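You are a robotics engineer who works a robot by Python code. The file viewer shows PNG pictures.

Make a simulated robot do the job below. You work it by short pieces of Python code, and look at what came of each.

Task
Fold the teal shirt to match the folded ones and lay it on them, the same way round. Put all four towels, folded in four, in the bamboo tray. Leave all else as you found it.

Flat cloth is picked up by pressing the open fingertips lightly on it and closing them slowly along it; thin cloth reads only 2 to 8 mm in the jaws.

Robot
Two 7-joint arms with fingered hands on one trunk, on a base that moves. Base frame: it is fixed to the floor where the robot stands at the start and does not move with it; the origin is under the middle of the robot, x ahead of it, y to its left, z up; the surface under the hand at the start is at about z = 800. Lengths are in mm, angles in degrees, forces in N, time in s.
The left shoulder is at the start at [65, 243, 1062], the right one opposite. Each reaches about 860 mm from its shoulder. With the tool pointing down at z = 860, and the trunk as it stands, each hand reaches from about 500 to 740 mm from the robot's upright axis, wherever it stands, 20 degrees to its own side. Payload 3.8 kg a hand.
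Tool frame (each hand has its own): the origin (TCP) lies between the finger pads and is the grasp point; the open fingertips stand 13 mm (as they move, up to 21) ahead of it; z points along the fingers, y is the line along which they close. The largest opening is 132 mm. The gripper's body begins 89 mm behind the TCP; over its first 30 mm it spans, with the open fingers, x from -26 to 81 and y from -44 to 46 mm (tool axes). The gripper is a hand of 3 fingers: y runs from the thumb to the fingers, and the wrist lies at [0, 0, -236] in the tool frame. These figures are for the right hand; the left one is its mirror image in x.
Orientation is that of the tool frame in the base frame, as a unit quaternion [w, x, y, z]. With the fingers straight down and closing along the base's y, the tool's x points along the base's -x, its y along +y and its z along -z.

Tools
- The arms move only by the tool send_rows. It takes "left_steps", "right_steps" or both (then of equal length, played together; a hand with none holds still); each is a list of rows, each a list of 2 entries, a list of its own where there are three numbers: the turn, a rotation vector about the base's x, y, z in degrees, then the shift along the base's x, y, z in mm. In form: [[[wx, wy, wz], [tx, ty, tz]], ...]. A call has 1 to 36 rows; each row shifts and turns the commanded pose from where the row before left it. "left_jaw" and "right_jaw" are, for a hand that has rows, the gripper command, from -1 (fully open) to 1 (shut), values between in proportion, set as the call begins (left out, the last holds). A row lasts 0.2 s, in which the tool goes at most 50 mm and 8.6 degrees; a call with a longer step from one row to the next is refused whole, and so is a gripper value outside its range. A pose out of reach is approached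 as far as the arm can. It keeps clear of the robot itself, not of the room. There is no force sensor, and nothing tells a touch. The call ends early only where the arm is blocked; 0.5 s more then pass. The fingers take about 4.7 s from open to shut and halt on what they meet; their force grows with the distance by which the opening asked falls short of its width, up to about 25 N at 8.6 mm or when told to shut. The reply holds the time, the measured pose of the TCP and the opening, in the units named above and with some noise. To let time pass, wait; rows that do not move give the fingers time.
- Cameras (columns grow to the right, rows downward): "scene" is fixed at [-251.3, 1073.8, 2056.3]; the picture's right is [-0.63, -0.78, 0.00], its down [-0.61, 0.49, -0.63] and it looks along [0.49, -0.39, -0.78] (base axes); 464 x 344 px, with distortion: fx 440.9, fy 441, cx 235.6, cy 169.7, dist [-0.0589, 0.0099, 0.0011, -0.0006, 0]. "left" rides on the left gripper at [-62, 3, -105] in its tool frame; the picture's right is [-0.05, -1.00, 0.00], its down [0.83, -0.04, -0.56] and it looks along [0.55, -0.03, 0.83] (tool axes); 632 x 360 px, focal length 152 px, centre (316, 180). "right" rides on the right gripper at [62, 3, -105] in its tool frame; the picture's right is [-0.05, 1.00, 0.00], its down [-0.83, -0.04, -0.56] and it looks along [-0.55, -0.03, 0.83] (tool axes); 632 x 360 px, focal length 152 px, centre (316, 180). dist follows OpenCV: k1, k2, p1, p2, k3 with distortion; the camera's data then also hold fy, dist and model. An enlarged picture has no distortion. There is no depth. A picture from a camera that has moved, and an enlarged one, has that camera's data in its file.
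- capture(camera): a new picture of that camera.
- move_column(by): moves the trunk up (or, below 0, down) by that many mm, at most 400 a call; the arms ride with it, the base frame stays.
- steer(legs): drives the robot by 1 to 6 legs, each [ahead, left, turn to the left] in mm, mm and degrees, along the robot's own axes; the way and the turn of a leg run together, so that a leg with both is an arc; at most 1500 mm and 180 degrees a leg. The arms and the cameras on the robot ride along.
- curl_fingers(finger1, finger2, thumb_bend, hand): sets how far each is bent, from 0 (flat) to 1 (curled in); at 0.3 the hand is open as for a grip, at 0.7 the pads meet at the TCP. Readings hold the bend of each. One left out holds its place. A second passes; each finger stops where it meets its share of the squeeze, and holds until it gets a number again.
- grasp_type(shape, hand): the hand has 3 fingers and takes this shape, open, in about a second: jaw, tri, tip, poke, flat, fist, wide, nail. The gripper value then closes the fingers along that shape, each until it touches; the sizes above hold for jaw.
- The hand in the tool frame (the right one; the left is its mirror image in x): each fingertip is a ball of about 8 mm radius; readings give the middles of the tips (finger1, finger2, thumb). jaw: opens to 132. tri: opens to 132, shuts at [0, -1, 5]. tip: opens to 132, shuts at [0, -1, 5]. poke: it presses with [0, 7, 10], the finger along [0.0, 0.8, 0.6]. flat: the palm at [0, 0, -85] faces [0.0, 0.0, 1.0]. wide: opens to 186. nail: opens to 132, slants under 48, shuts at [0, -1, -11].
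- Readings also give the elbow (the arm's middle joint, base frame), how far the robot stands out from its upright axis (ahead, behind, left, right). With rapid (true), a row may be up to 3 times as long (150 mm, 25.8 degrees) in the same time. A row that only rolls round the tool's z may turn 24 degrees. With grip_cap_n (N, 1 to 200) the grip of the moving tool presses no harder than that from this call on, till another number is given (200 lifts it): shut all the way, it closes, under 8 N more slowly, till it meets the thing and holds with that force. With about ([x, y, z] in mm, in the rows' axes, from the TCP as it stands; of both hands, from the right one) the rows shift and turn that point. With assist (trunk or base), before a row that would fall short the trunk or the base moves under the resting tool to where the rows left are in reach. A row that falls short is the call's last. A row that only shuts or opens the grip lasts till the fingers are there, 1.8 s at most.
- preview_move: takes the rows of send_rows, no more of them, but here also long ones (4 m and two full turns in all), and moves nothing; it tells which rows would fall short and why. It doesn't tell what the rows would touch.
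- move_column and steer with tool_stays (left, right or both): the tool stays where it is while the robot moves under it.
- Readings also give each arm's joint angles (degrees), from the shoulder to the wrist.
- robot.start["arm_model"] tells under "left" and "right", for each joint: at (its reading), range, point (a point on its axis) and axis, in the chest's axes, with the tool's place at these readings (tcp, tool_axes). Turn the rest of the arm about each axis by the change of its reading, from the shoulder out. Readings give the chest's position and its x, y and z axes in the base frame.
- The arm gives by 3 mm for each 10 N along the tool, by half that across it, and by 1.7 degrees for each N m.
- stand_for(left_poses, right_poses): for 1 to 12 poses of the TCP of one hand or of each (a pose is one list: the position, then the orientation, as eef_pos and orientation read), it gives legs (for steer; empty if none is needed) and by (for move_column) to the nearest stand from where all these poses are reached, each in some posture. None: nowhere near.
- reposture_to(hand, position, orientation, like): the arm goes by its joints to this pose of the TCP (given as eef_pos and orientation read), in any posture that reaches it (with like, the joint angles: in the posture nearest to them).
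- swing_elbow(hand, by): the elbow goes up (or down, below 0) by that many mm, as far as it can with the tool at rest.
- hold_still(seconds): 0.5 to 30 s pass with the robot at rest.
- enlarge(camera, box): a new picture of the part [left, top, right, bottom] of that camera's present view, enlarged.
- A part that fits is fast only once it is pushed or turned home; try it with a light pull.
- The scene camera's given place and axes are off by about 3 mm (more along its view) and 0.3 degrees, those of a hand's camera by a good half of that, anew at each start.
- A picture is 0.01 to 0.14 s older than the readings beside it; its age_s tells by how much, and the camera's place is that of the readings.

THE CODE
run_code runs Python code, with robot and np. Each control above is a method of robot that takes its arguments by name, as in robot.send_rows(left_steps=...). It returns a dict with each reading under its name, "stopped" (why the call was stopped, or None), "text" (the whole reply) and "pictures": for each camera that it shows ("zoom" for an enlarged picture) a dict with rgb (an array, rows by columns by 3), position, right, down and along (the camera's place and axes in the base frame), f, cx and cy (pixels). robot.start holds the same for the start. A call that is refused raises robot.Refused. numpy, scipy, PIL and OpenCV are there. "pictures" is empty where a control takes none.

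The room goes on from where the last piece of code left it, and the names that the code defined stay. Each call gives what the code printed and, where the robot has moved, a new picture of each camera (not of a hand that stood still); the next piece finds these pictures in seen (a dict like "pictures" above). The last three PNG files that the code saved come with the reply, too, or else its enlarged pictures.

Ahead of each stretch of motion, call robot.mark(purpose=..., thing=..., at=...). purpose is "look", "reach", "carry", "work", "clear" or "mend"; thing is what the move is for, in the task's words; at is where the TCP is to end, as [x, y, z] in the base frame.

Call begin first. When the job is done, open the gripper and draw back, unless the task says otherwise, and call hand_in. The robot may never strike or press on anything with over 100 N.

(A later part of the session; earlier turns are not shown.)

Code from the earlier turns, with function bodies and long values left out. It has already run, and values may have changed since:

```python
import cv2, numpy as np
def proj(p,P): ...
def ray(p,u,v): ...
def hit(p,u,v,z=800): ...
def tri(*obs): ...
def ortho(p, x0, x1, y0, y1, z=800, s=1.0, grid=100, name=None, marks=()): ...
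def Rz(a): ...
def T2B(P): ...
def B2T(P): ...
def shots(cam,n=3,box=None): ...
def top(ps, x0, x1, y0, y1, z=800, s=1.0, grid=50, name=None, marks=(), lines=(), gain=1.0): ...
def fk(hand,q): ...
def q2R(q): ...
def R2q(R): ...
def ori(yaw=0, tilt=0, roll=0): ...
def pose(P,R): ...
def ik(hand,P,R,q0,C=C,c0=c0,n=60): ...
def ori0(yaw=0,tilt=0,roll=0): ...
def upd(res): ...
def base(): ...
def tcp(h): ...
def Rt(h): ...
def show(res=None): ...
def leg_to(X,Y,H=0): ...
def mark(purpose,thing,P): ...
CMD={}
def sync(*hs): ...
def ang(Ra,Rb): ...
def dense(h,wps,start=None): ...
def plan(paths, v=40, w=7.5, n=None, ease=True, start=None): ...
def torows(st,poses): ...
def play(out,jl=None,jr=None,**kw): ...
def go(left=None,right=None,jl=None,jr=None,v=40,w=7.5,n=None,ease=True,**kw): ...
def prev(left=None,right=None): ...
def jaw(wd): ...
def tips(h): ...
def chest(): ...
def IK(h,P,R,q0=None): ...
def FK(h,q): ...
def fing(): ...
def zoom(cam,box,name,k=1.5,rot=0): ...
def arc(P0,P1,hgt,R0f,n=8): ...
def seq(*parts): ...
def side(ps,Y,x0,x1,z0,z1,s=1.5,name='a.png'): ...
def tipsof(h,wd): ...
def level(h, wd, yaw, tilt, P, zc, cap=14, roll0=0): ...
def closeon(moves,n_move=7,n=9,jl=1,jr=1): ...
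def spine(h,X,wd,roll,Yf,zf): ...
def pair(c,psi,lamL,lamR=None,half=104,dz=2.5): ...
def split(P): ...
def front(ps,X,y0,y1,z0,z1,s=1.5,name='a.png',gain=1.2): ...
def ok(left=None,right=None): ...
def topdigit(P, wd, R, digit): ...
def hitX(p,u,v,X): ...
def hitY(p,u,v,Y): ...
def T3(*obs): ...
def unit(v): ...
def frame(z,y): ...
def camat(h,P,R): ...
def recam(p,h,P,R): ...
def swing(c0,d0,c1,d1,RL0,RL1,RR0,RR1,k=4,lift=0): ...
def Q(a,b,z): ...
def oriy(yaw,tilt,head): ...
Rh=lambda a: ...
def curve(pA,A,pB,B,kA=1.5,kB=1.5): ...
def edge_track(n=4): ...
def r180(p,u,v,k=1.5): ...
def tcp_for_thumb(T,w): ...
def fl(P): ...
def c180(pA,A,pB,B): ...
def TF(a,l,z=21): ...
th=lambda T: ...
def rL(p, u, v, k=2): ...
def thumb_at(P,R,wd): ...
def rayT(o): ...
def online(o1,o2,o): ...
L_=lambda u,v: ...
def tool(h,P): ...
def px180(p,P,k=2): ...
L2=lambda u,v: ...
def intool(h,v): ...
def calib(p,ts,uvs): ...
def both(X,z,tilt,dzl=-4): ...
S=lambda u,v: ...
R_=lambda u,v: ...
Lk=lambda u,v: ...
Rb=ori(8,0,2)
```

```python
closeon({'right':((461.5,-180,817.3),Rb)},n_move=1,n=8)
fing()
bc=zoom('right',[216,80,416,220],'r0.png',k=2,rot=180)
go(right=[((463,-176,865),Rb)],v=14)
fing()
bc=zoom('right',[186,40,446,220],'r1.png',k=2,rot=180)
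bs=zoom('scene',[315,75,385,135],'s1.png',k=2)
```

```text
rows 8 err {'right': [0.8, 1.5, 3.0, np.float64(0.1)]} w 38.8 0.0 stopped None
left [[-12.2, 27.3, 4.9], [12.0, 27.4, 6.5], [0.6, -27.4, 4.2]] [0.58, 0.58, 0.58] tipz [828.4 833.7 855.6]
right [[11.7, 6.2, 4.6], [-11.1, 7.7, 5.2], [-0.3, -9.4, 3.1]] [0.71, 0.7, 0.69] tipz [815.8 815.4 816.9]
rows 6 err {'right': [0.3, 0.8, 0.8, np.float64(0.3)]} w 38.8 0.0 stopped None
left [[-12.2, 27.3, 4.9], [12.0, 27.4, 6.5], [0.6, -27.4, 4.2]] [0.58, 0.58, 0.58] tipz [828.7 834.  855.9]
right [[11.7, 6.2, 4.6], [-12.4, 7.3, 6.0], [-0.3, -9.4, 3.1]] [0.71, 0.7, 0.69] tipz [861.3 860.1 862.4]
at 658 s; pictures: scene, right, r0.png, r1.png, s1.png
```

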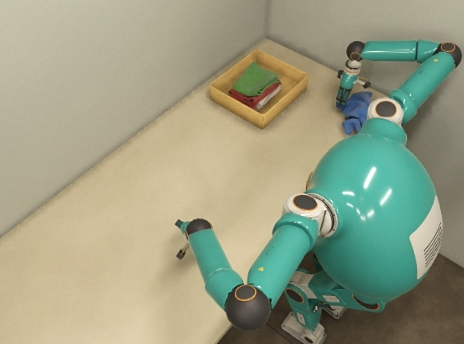

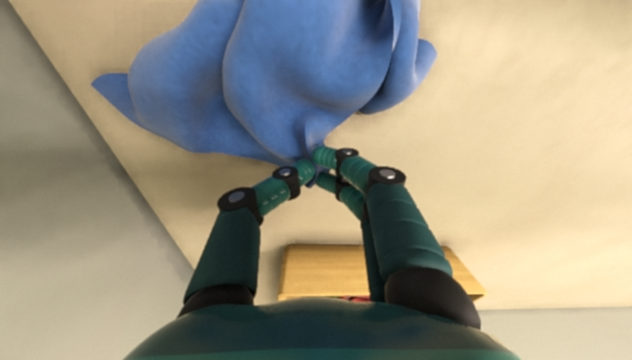

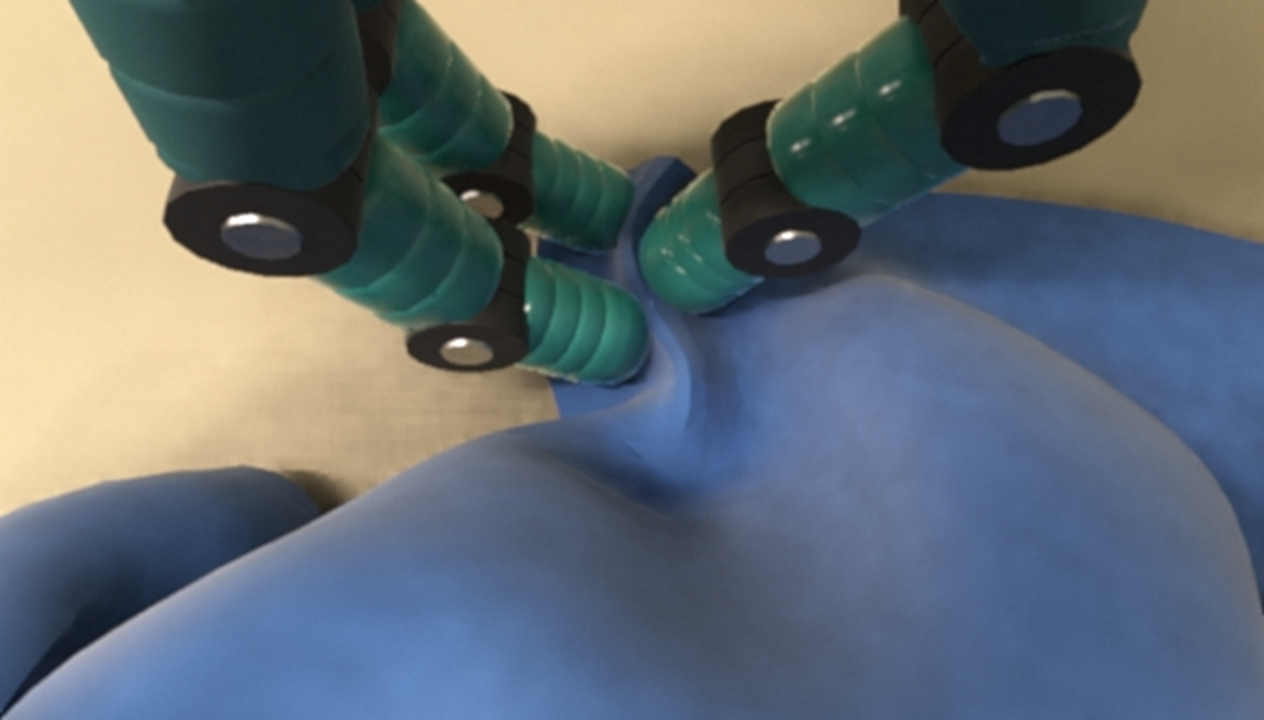

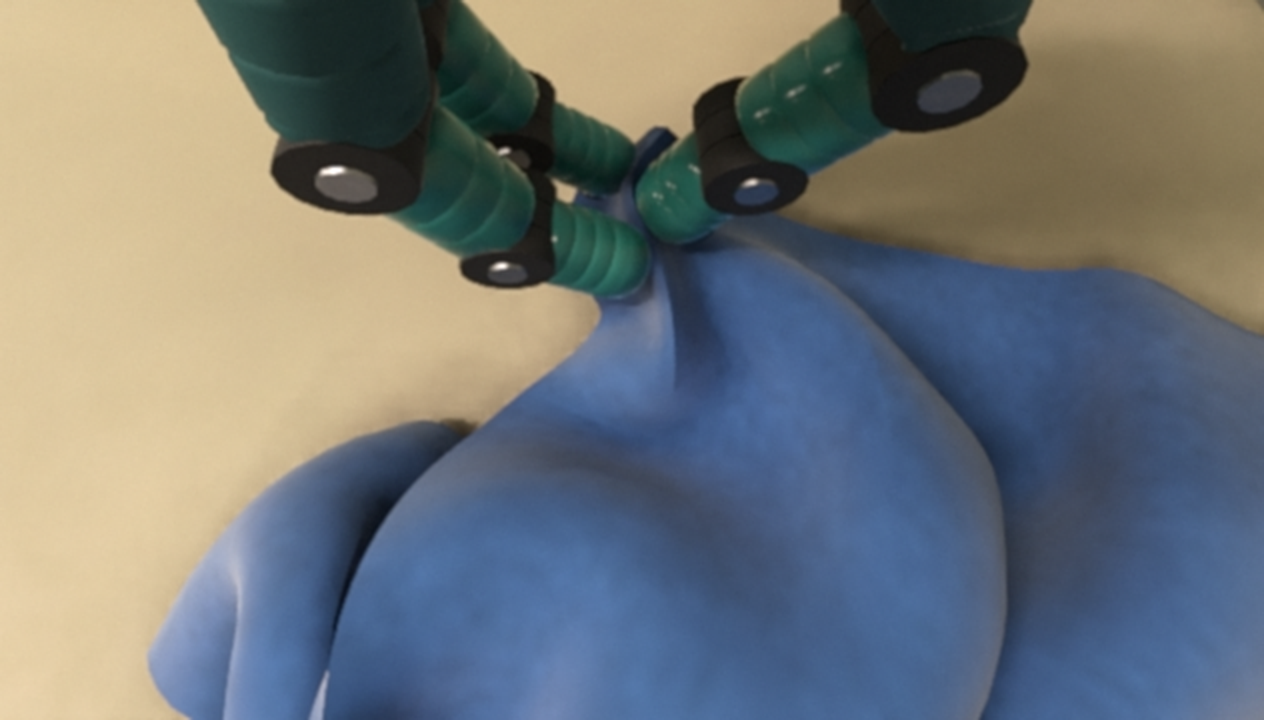

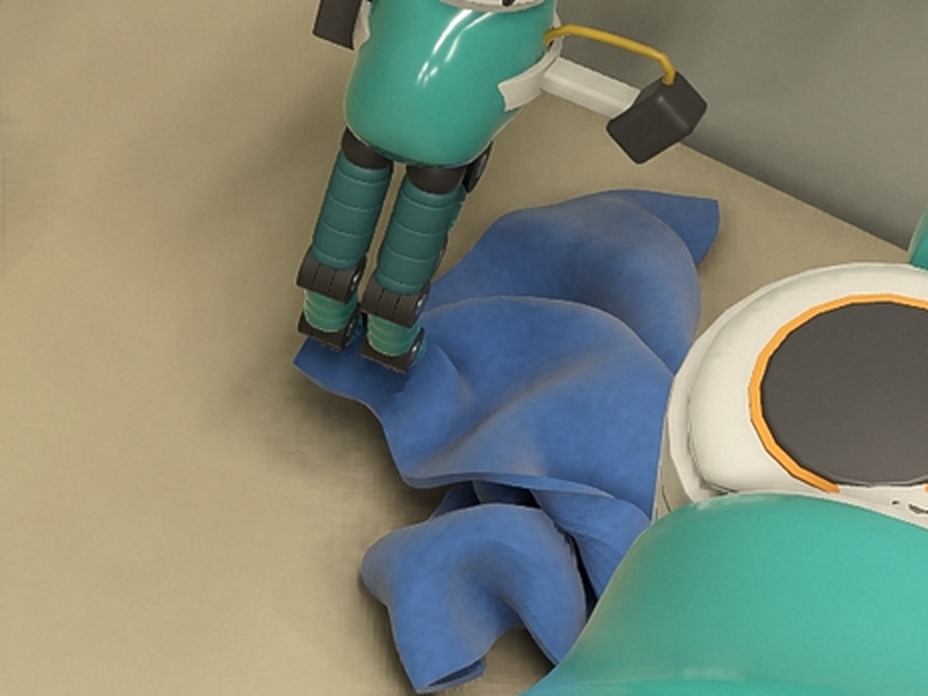

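```python
pr=[((490,-120,1050),ori(15,15,4)),((540,40,1240),ori(25,38,10)),((610,250,1295),ori(35,50,16))]
pl=[((540,630,890),ori(90,24,-24)),((560,580,950),ori(90,22,-38)),((580,510,990),ori(90,20,-52))]
mark('work','blue towel',pr[-1][0])
if ok(left=pl,right=pr): go(left=pl,right=pr,v=40)
show()
bs=zoom('scene',[150,20,330,180],'s1.png',k=2)
bl=zoom('left',[166,100,466,320],'l1.png',k=2,rot=180)
bc=zoom('right',[66,0,566,300],'r1.png',k=2,rot=180)
```

```text
rows 19 err {'left': [-0.7, -0.4, -0.2, np.float64(0.2)], 'right': [0.1, 2.0, 0.6, np.float64(0.2)]} w 38.8 0.0 stopped None
t 662.8 base [145.1 281.5   0.5] stopped None chest [ 186.  278. 1074.] pitch 26.8
left [579.3 509.6 989.8] z [ 0.34 -0.74 -0.58] y [-0.94 -0.27 -0.21] w 38.8 q [124.3, 118.7, -98.6, 128.8, 143.0, -39.8, -158.9] elb [ 238.  826. 1162.]
right [ 610.1  252.  1295.6] z [ 0.77  0.18 -0.61] y [-0.37  0.91 -0.2 ] w 0.0 q [154.6, 56.8, -59.9, 103.3, 87.9, -100.0, -34.7] elb [ 450.  -57. 1308.]
at 665 s; pictures: scene, right, left, s1.png, l1.png, r1.png
```

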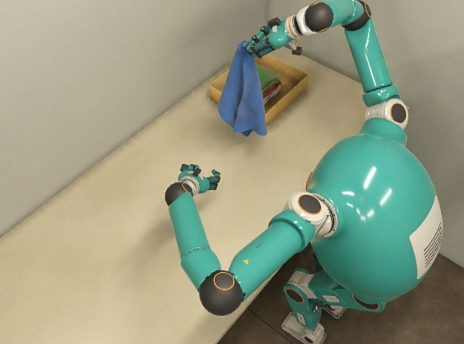

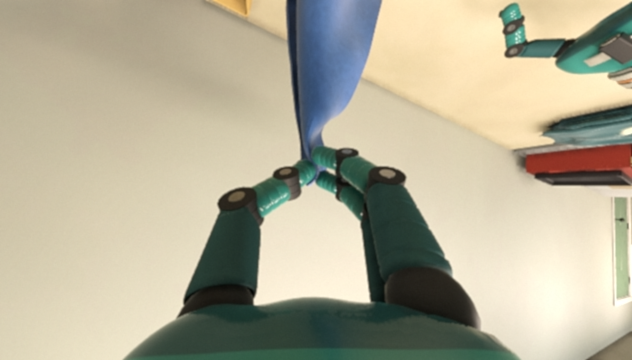

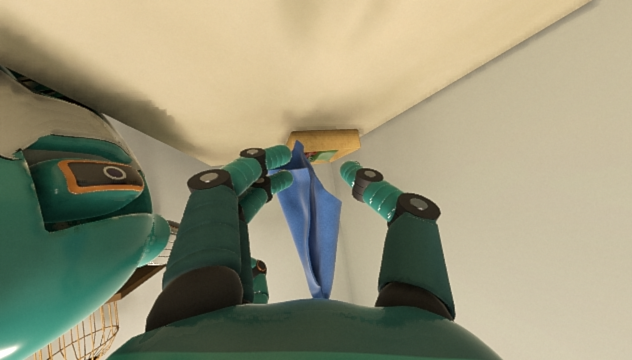

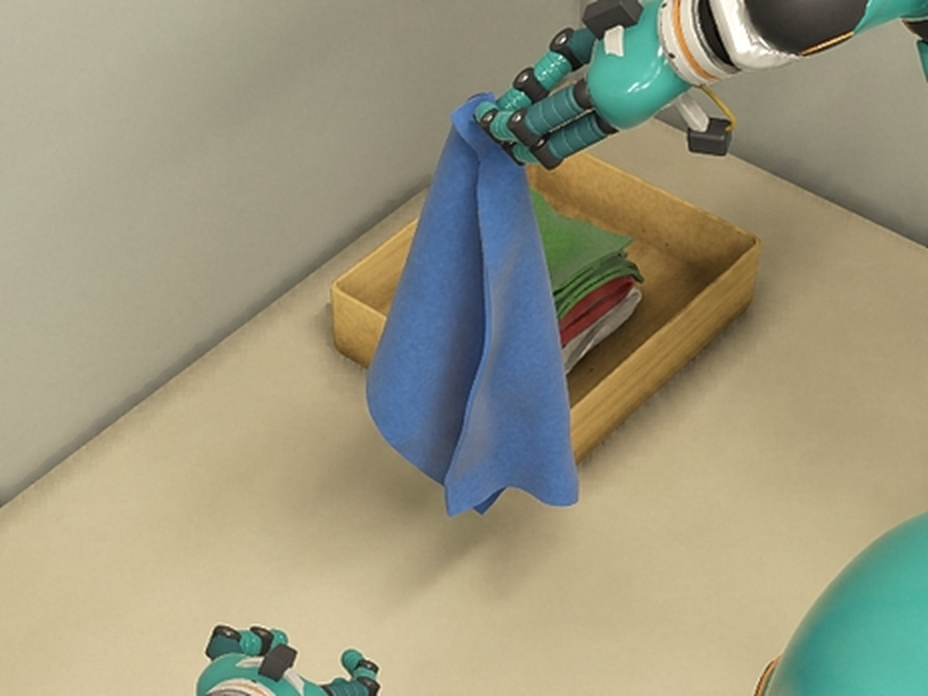

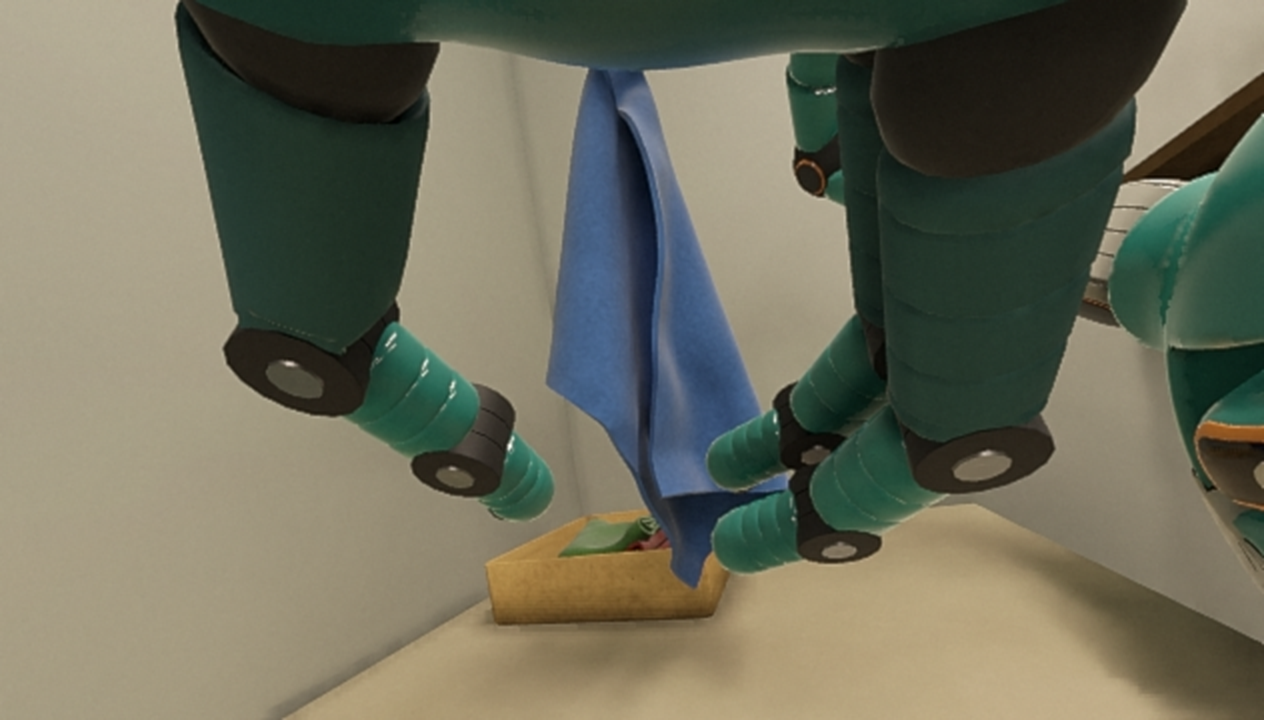

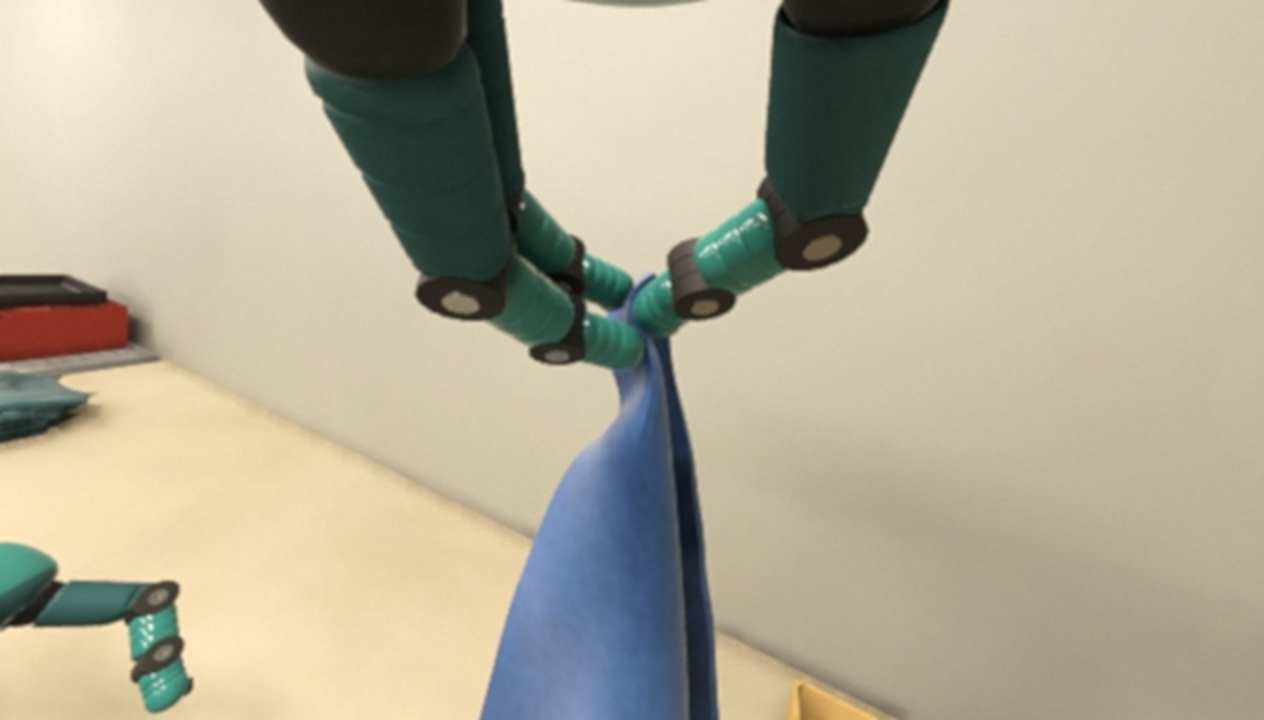

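```python
bs=zoom('scene',[210,85,280,145],'s1.png',k=2)
bl=zoom('left',[256,130,356,230],'l1.png',k=2,rot=180)
print(bs['rgb'].shape,bl['rgb'].shape)
```

```text
(348, 464, 3) (360, 632, 3)
at 669 s; pictures: s1.png, l1.png
```

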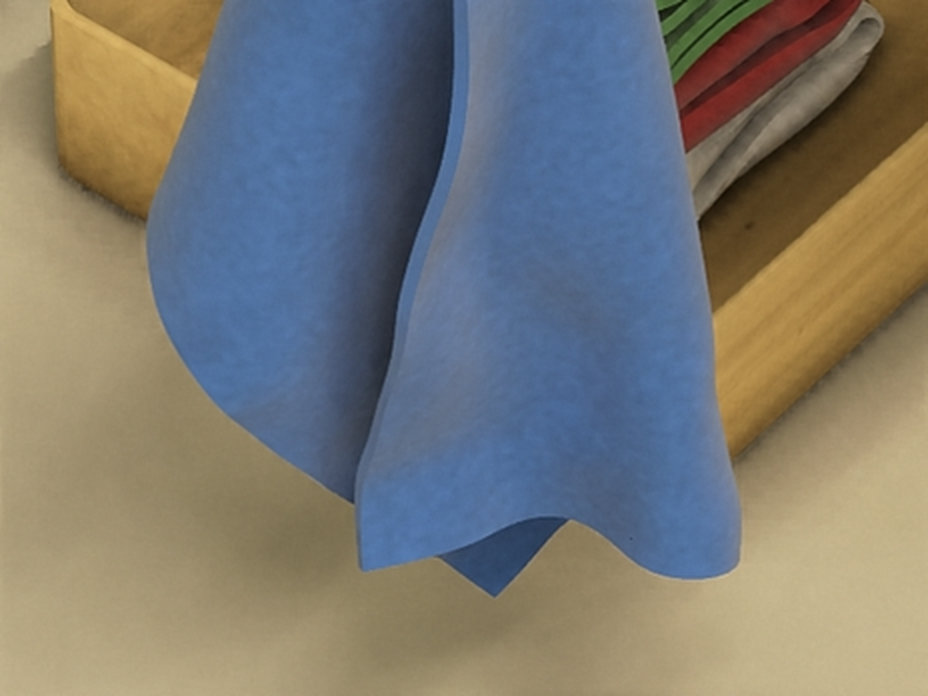

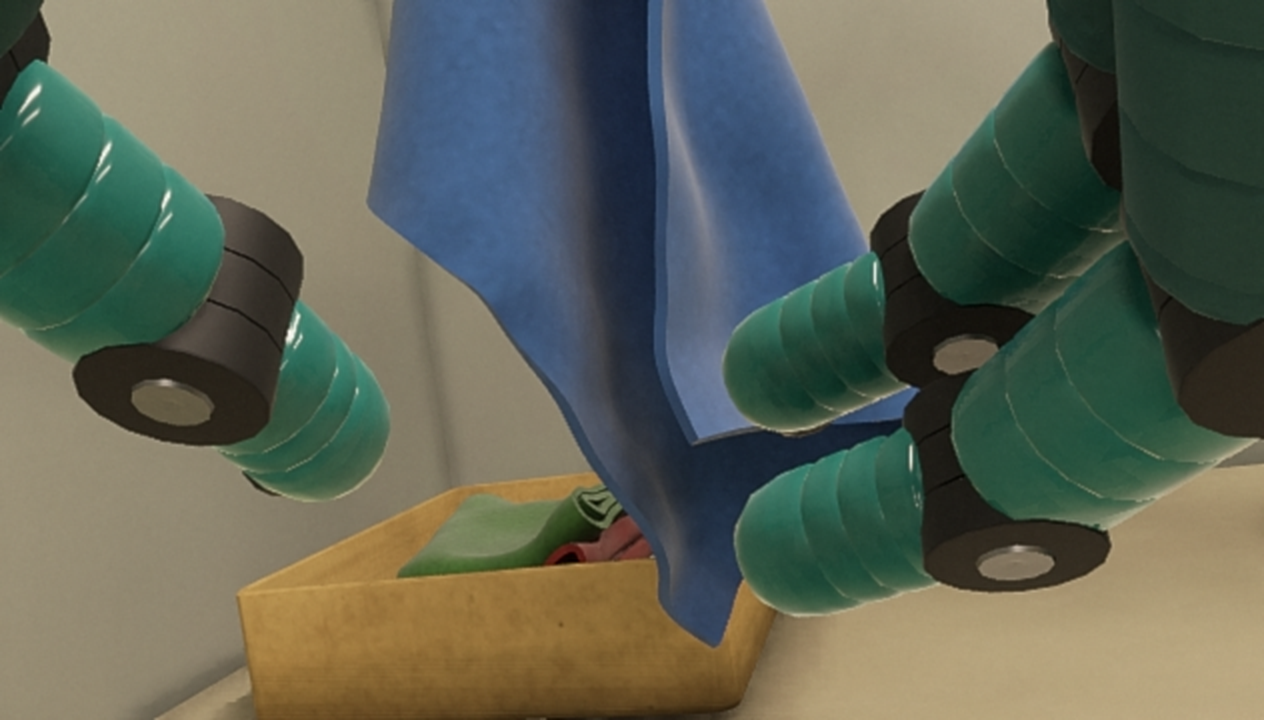

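```python
L_=lambda u,v:r180(bl,u,v,2)
B2,e=T3(S(362,570),L_(695,441));print('B2',B2,e,np.linalg.norm(B2-tcp('right')))
print('low',T3(S(494,597),L_(717,647)))
print('kink',T3(S(360,490),L_(660,355)))
for uv in [(385,400),(405,300),(455,150),(461,20)]: print('up edge',online(L_(660,355),L_(655,0),S(*uv)).round(0))
for uv in [(430,558),(500,530),(560,518)]: print('bottom edge',online(L_(695,441),L_(900,420),S(*uv)).round(0))
```

```text
B2 [616.6 300.5 960.6] [9.9 9.9] 338.5607174502901
low (array([635.9, 214.8, 867.5]), array([6.7, 6.7]))
kink (array([623.2, 294.4, 986.9]), array([8.6, 8.6]))
up edge [ 592.  334. 1080.]
up edge [ 585.  333. 1121.]
up edge [ 582.  317. 1164.]
up edge [ 570.  332. 1224.]
bottom edge [620. 277. 953.]
bottom edge [613. 251. 950.]
bottom edge [604. 234. 947.]
at 669 s; pictures: none, as the robot has not moved
```

```python
bl0=bl
RL=ori(90,16,-56)
p=[((588,372,1018),RL)]
mark('reach','blue towel',(612,288,986))
if ok(left=p+[((612,288,986),RL)]): go(left=p,jl=jaw(32),v=28)
show()
bs=zoom('scene',[200,85,280,150],'s1.png',k=2)
bl=zoom('left',[236,90,396,250],'l1.png',k=2,rot=180)
```

```text
rows 8 err {'left': [-0.2, -0.0, -0.1, np.float64(0.5)]} w 31.9 0.0 stopped None
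t 671.9 base [145.1 281.5   0.5] stopped None chest [ 186.  278. 1074.] pitch 26.8
left [ 587.8  372.  1017.9] z [ 0.28 -0.79 -0.54] y [-0.96 -0.23 -0.16] w 31.9 q [131.3, 98.6, -96.9, 133.4, 127.2, -26.3, -126.8] elb [ 346.  798. 1184.]
right [ 610.   252.  1295.6] z [ 0.77  0.18 -0.61] y [-0.37  0.91 -0.2 ] w 0.0 q [154.7, 56.8, -59.8, 103.2, 87.9, -100.1, -34.8] elb [ 450.  -57. 1308.]
at 673 s; pictures: scene, left, s1.png, l1.png
```

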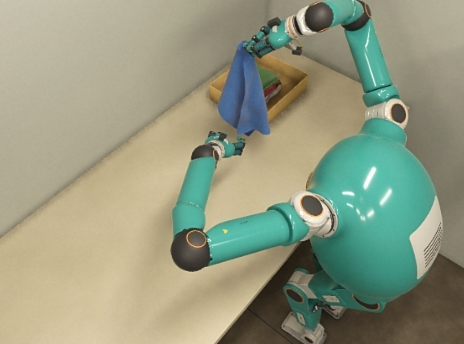

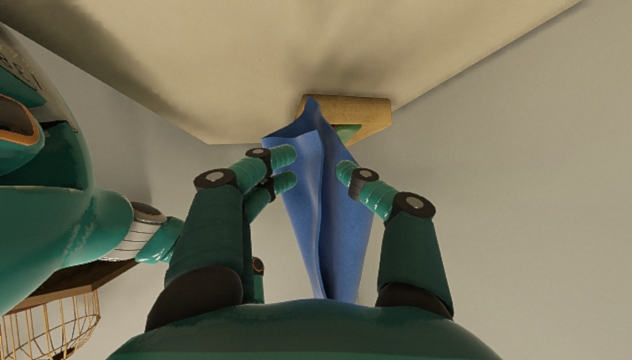

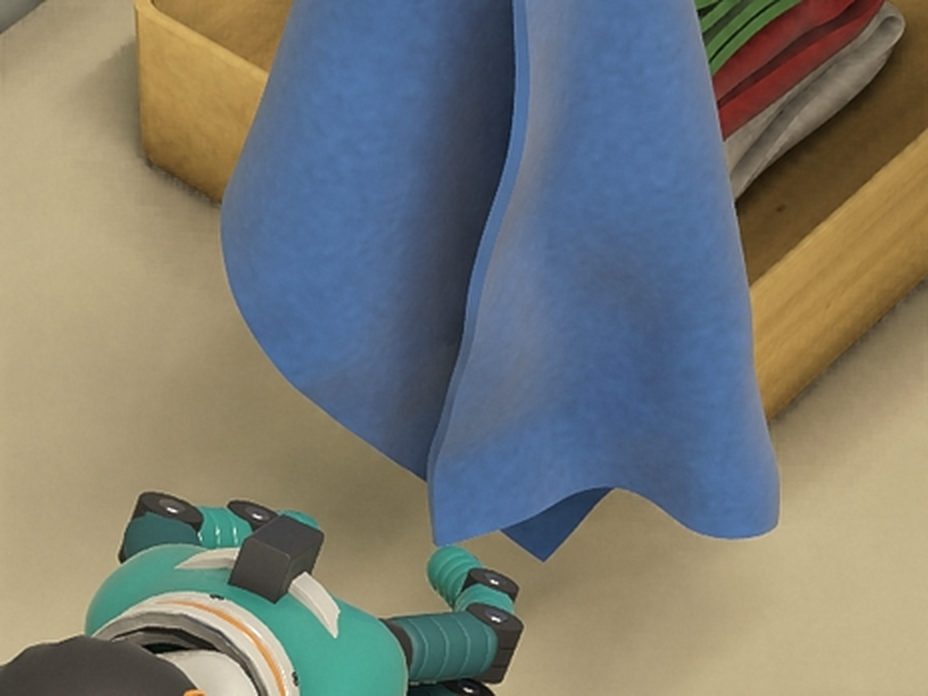

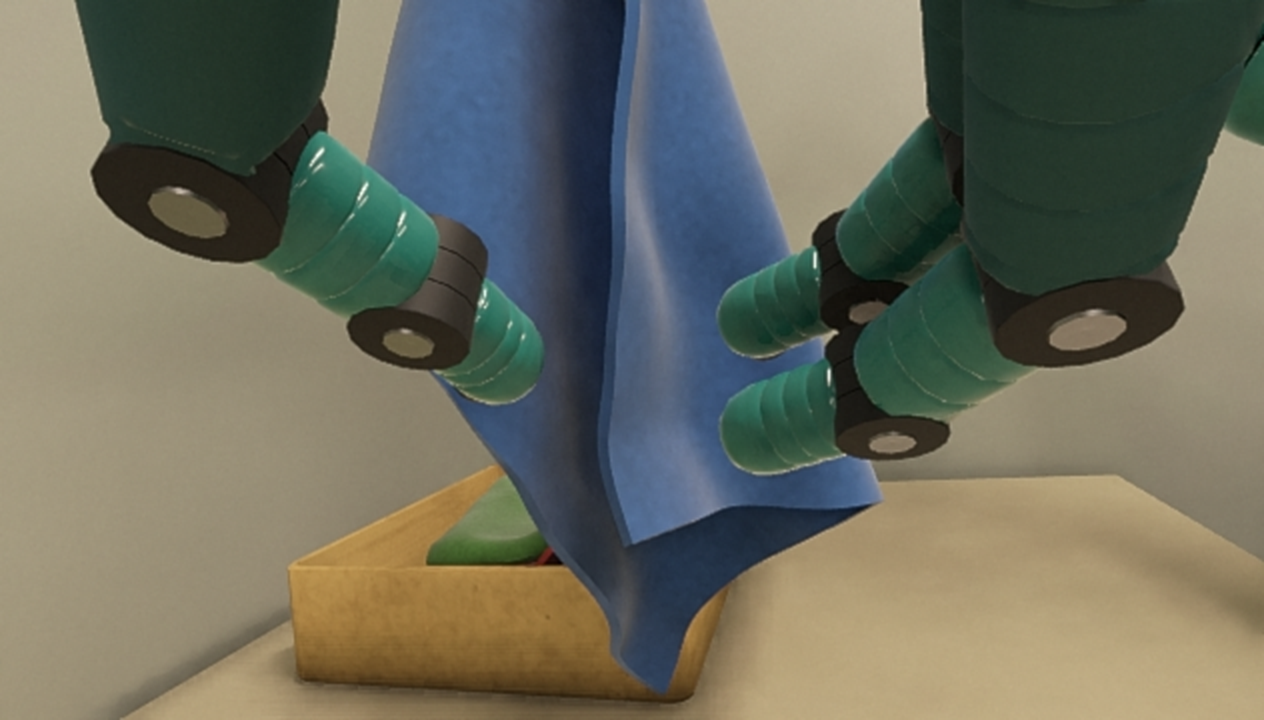

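```python
T=tips('left');print(T.round(0),[(proj(bs,T2B(t))*2).round(0) for t in T])
i=int(np.argmax(T[:2,2]))
c0,d0=rayT(S(451,570));v=T[i]-c0;off=v-(v@d0)*d0;print('off',off.round(1))
bs2=dict(bs);bs2['position']=bs['position']+T2B(off);S2=lambda u,v:(bs2,u/2,v/2)
B2,e=T3(S2(438,545),L_(629,544));print('B2',B2,e,tool('left',B2))
B2b,e=T3(r180(bl0,695,441,2),L_(629,544));print('B2 motion',B2b,e,tool('left',B2b))
K,e=T3(S2(430,475),L_(603,450));print('kink',K,e,tool('left',K))
K,e=T3(S2(610,488),L_(730,507));print('bottom',K,e,tool('left',K))
K,e=T3(S2(500,530),L_(675,530));print('bottom',K,e,tool('left',K))
```

```text
[[ 566.  369. 1001.]
 [ 566.  356. 1021.]
 [ 613.  375. 1019.]] [array([433., 662.]), array([462., 592.]), array([302., 557.])]
off [-5.5  1.7 -4.4]
B2 [611.9 306.2 960.4] [0.5 0.5] [-10.3   1.1  90. ]
B2 motion [609.8 304.6 958.6] [3.4 3.4] [-10.9   3.8  91.7]
kink [617.3 303.7 986.5] [0.5 0.5] [12.7 -7.6 79.4]
bottom [591.3 244.2 951.2] [1.5 1.5] [ 17.2  36.7 138.4]
bottom [602.9 286.3 957.3] [0.9 0.9] [ -1.6  14.9 105. ]
at 673 s; pictures: none, as the robot has not moved
```

```python
p=[(intool('left',(11,-3,62)),RL),(intool('left',(12,2,91)),RL)]
if ok(left=p): go(left=p,v=18)
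show()
bs=zoom('scene',[210,100,280,155],'s1.png',k=2)
bl=zoom('left',[236,90,396,250],'l1.png',k=2,rot=180)
```

```text
rows 8 err {'left': [-0.2, 0.5, -0.2, np.float64(0.3)]} w 31.9 0.0 stopped None
t 675.2 base [145.1 281.5   0.5] stopped None chest [ 186.  278. 1074.] pitch 26.8
left [611.2 293.1 977.9] z [ 0.28 -0.79 -0.54] y [-0.96 -0.23 -0.16] w 31.9 q [138.7, 79.4, -111.3, 129.8, 100.6, -10.6, -98.6] elb [ 428.  735. 1211.]
right [ 610.1  251.9 1295.5] z [ 0.77  0.18 -0.61] y [-0.37  0.91 -0.2 ] w 0.0 q [154.7, 56.8, -59.8, 103.2, 87.9, -100.1, -34.8] elb [ 450.  -57. 1307.]
at 675 s; pictures: scene, left, s1.png, l1.png
```

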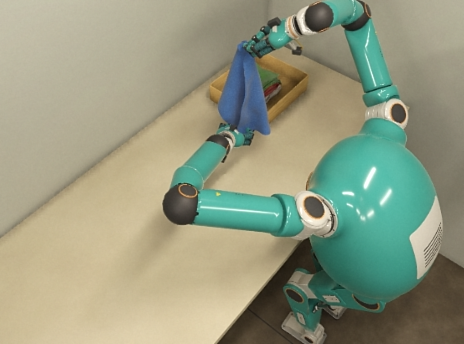

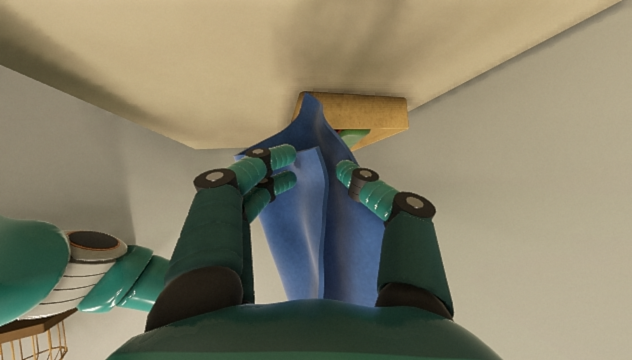

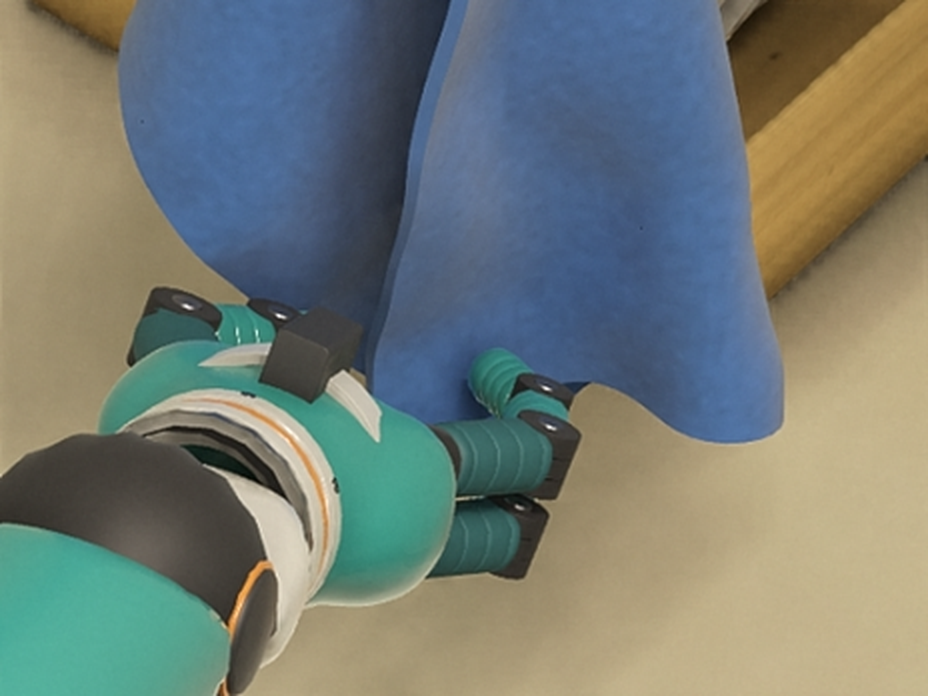

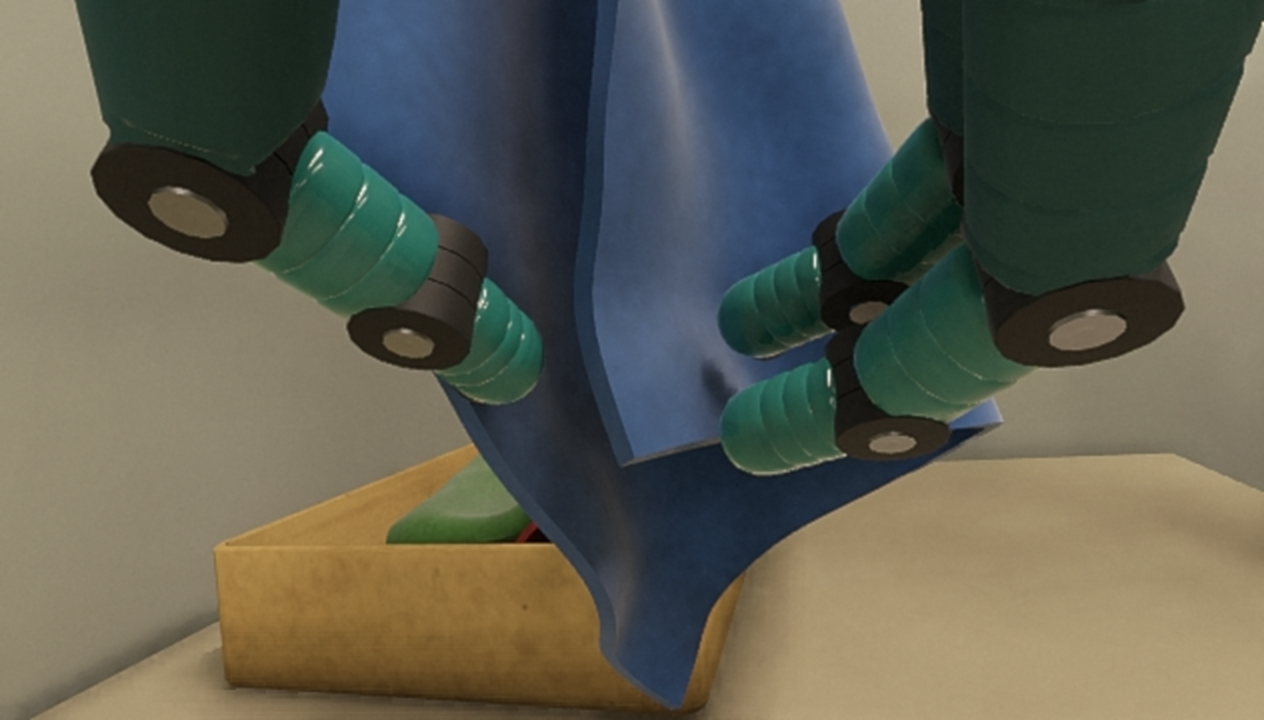

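```python
go(left=[(intool('left',(4,1,1)),RL)],jl=1,n=8)
fing()
bl=zoom('left',[236,90,396,250],'l1.png',k=2,rot=180)
print(np.linalg.norm(tcp('left')-tcp('right')))
```

```text
rows 8 err {'left': [0.2, 0.2, -0.7, np.float64(0.1)]} w 0.0 0.0 stopped None
left [[-12.1, 3.5, 6.0], [11.9, 5.0, 6.4], [0.1, -6.2, 3.5]] [0.71, 0.71, 0.7] tipz [966.  985.4 979. ]
right [[11.7, 6.2, 4.6], [-12.4, 7.3, 6.0], [0.6, -8.2, 2.7]] [0.71, 0.7, 0.69] tipz [1282.5 1299.9 1295. ]
318.01499964624315
at 678 s; pictures: scene, left, l1.png
```

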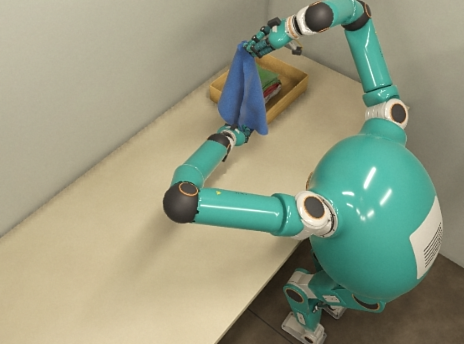

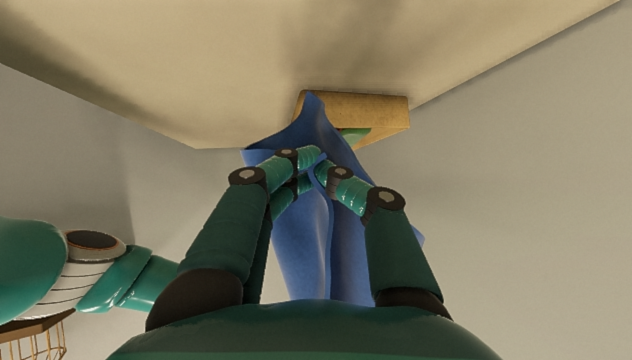

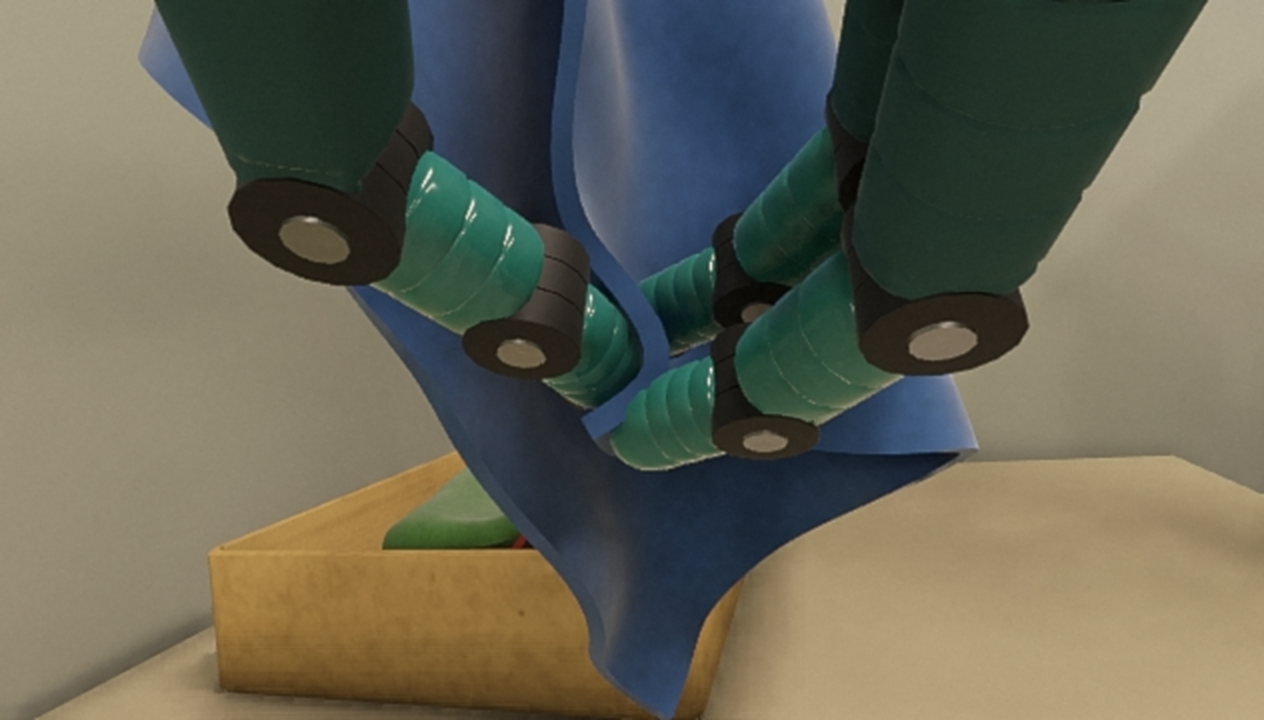

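```python
def bothB(X,z,tilt,dzl=0,yl=477,yr=166): return ((X,yl,z+dzl),ori(90,tilt,-3)),((X,yr,z),ori(-90,tilt,4))
wl,wr=bothB(540,1115,20)
PL,PR=CMD['left'][0],CMD['right'][0]
d0=unit(PL-PR)*312
pl,pr=swing((PL+PR)/2,PL-PR,(np.array(wl[0])+wr[0])/2,np.array(wl[0],float)-wr[0],CMD['left'][1],wl[1],CMD['right'][1],wr[1],k=5,lift=10)
mark('work','blue towel',wr[0])
print([x[0].round(0).tolist() for x in pl],[x[0].round(0).tolist() for x in pr])
if ok(left=pl,right=pr): go(left=pl,right=pr,v=30,w=7.5)
show()
bs=zoom('scene',[150,60,320,230],'s1.png',k=2)
bl=zoom('left',[136,0,496,300],'l1.png',k=2,rot=180)
bc=zoom('right',[136,0,496,300],'r1.png',k=2,rot=180)
```

```text
[[596.0, 344.0, 995.0], [582.0, 392.0, 1019.0], [568.0, 431.0, 1049.0], [554.0, 460.0, 1081.0], [540.0, 477.0, 1115.0]] [[596.0, 217.0, 1283.0], [582.0, 190.0, 1257.0], [568.0, 171.0, 1219.0], [554.0, 162.0, 1170.0], [540.0, 166.0, 1115.0]]
rows 19 err {'left': [0.0, -0.2, 0.2, np.float64(0.3)], 'right': [-0.2, 1.1, 1.0, np.float64(0.2)]} w 0.0 0.0 stopped None
t 682.5 base [145.1 281.5   0.5] stopped None chest [ 186.  278. 1073.] pitch 26.8
left [ 540.   476.8 1115.2] z [ 0.35 -0.05 -0.94] y [-0.94 -0.02 -0.34] w 0.0 q [153.3, 88.4, -79.0, 125.6, 116.3, -94.7, -107.4] elb [ 365.  757. 1249.]
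right [ 539.8  167.1 1116. ] z [ 0.34  0.07 -0.94] y [ 0.94 -0.03  0.34] w 0.0 q [145.0, 71.9, -66.4, 122.3, 114.0, -97.2, 87.9] elb [ 441. -136. 1258.]
at 684 s; pictures: scene, right, left, s1.png, l1.png, r1.png
```

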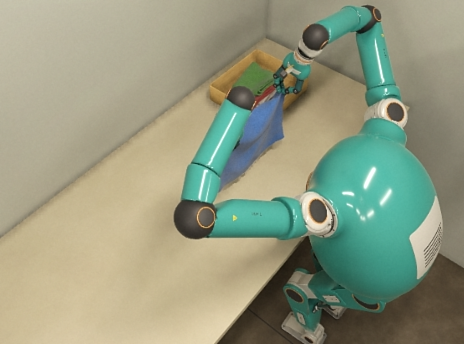

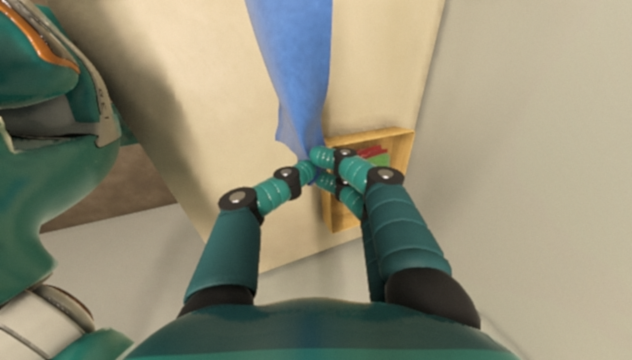

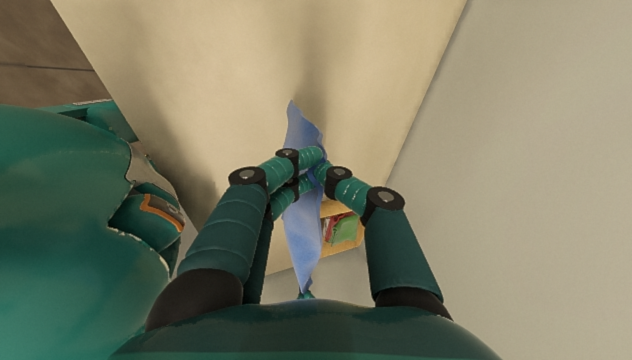

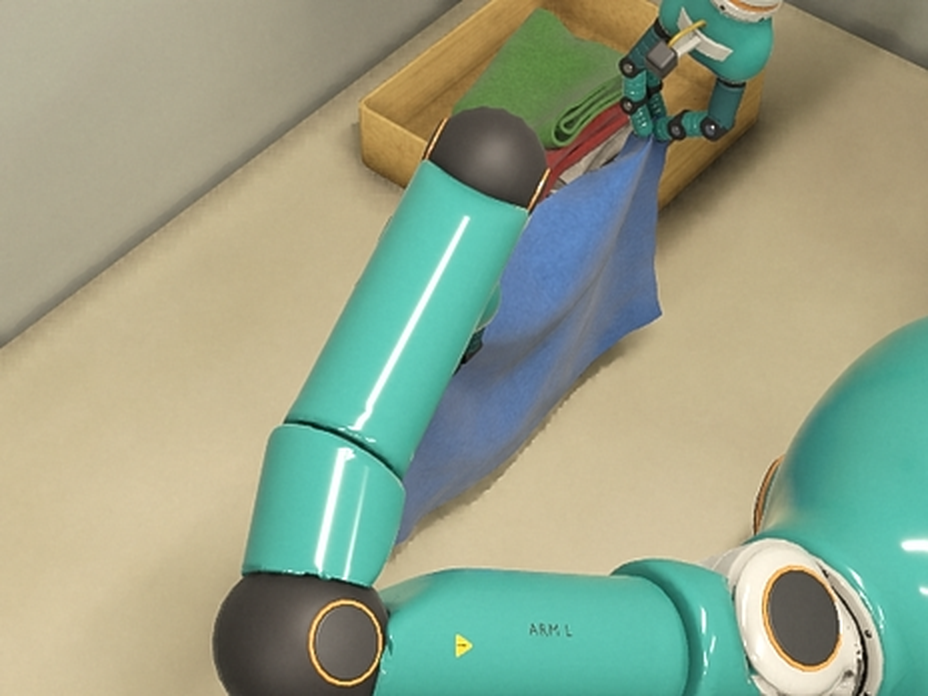

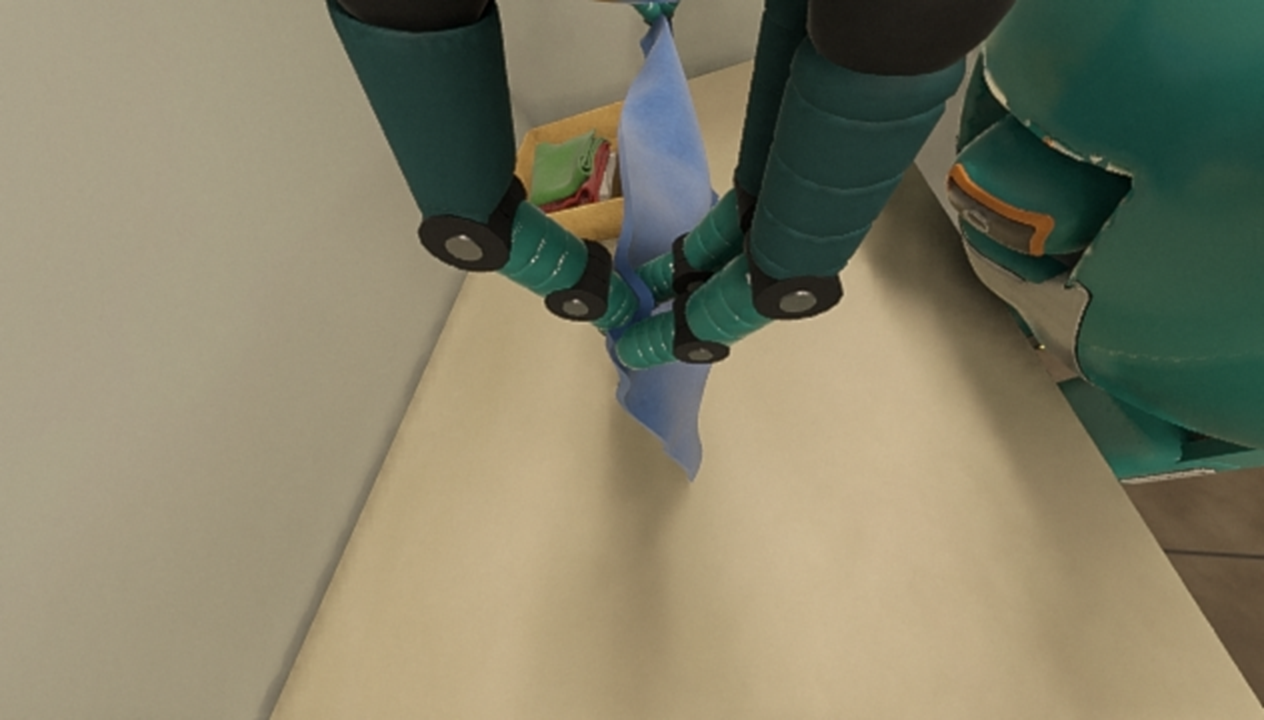

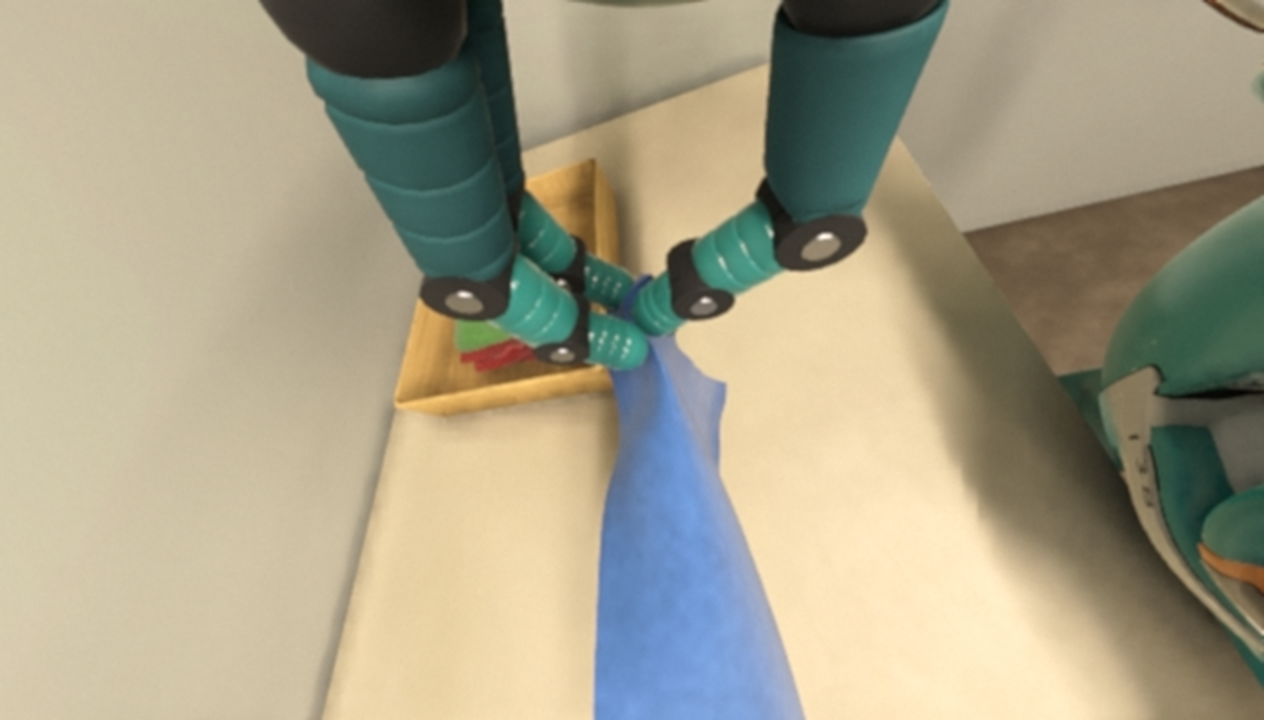

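```python
print('R corner',T3(S(662,315),R_(725,383)))
print('L corner',[B2T(hit(*L_(692,480),z)).round(0).tolist() for z in (845,855,865)])
s2=zoom('scene',[205,150,250,200],'s1.png',k=1.2)
```

```text
R corner (array([531.1, 142.3, 884.4]), array([1.5, 1.5]))
L corner [[577.0, 484.0, 845.0], [575.0, 486.0, 855.0], [573.0, 487.0, 865.0]]
at 685 s; pictures: s1.png
```

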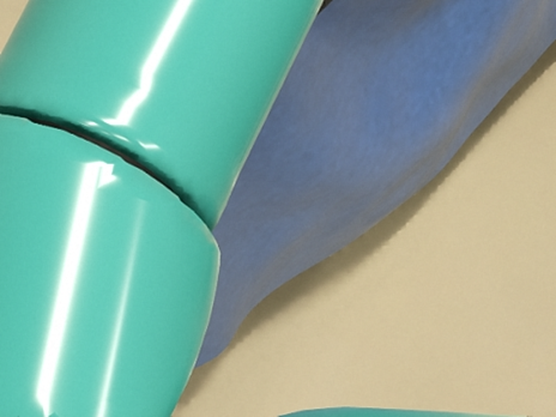

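```python
def WL(X,z,t): return ((X,479,z),ori(90,t,-3))
def WR(X,z,t): return ((X,165,z),ori(-90,t,4))
pl=[WL(548,1062,18),WL(602,1015,14),WL(682,960,8),WL(752,912,5)]
pr=[WR(548,1035,18),WR(598,992,14),WR(670,942,8),WR(738,898,5)]
mark('work','blue towel',pr[-1][0])
if ok(left=pl,right=pr): go(left=pl,right=pr,v=24,w=7)
show()
bs=zoom('scene',[150,60,320,230],'s1.png',k=2)
bl=zoom('left',[0,0,632,360],'l1.png',k=2,rot=180)
bc=zoom('right',[0,0,632,360],'r1.png',k=2,rot=180)
```

```text
rows 16 err {'left': [0.4, -0.3, -0.6, np.float64(0.4)], 'right': [-0.3, 1.6, 0.5, np.float64(0.2)]} w 0.0 0.0 stopped None
t 688.2 base [145.1 281.5   0.5] stopped None chest [ 186.  278. 1075.] pitch 26.7
left [752.4 478.7 911.4] z [ 0.09 -0.05 -0.99] y [-1.   -0.   -0.09] w 0.0 q [124.9, 63.6, -92.6, 83.1, 105.2, -78.0, -135.7] elb [ 497.  676. 1170.]
right [737.7 166.6 898.5] z [ 0.09  0.07 -0.99] y [ 1.   -0.01  0.09] w 0.0 q [119.0, 55.0, -81.7, 85.1, 98.4, -81.8, 56.6] elb [ 528.  -81. 1139.]
at 689 s; pictures: scene, right, left, s1.png, l1.png, r1.png
```

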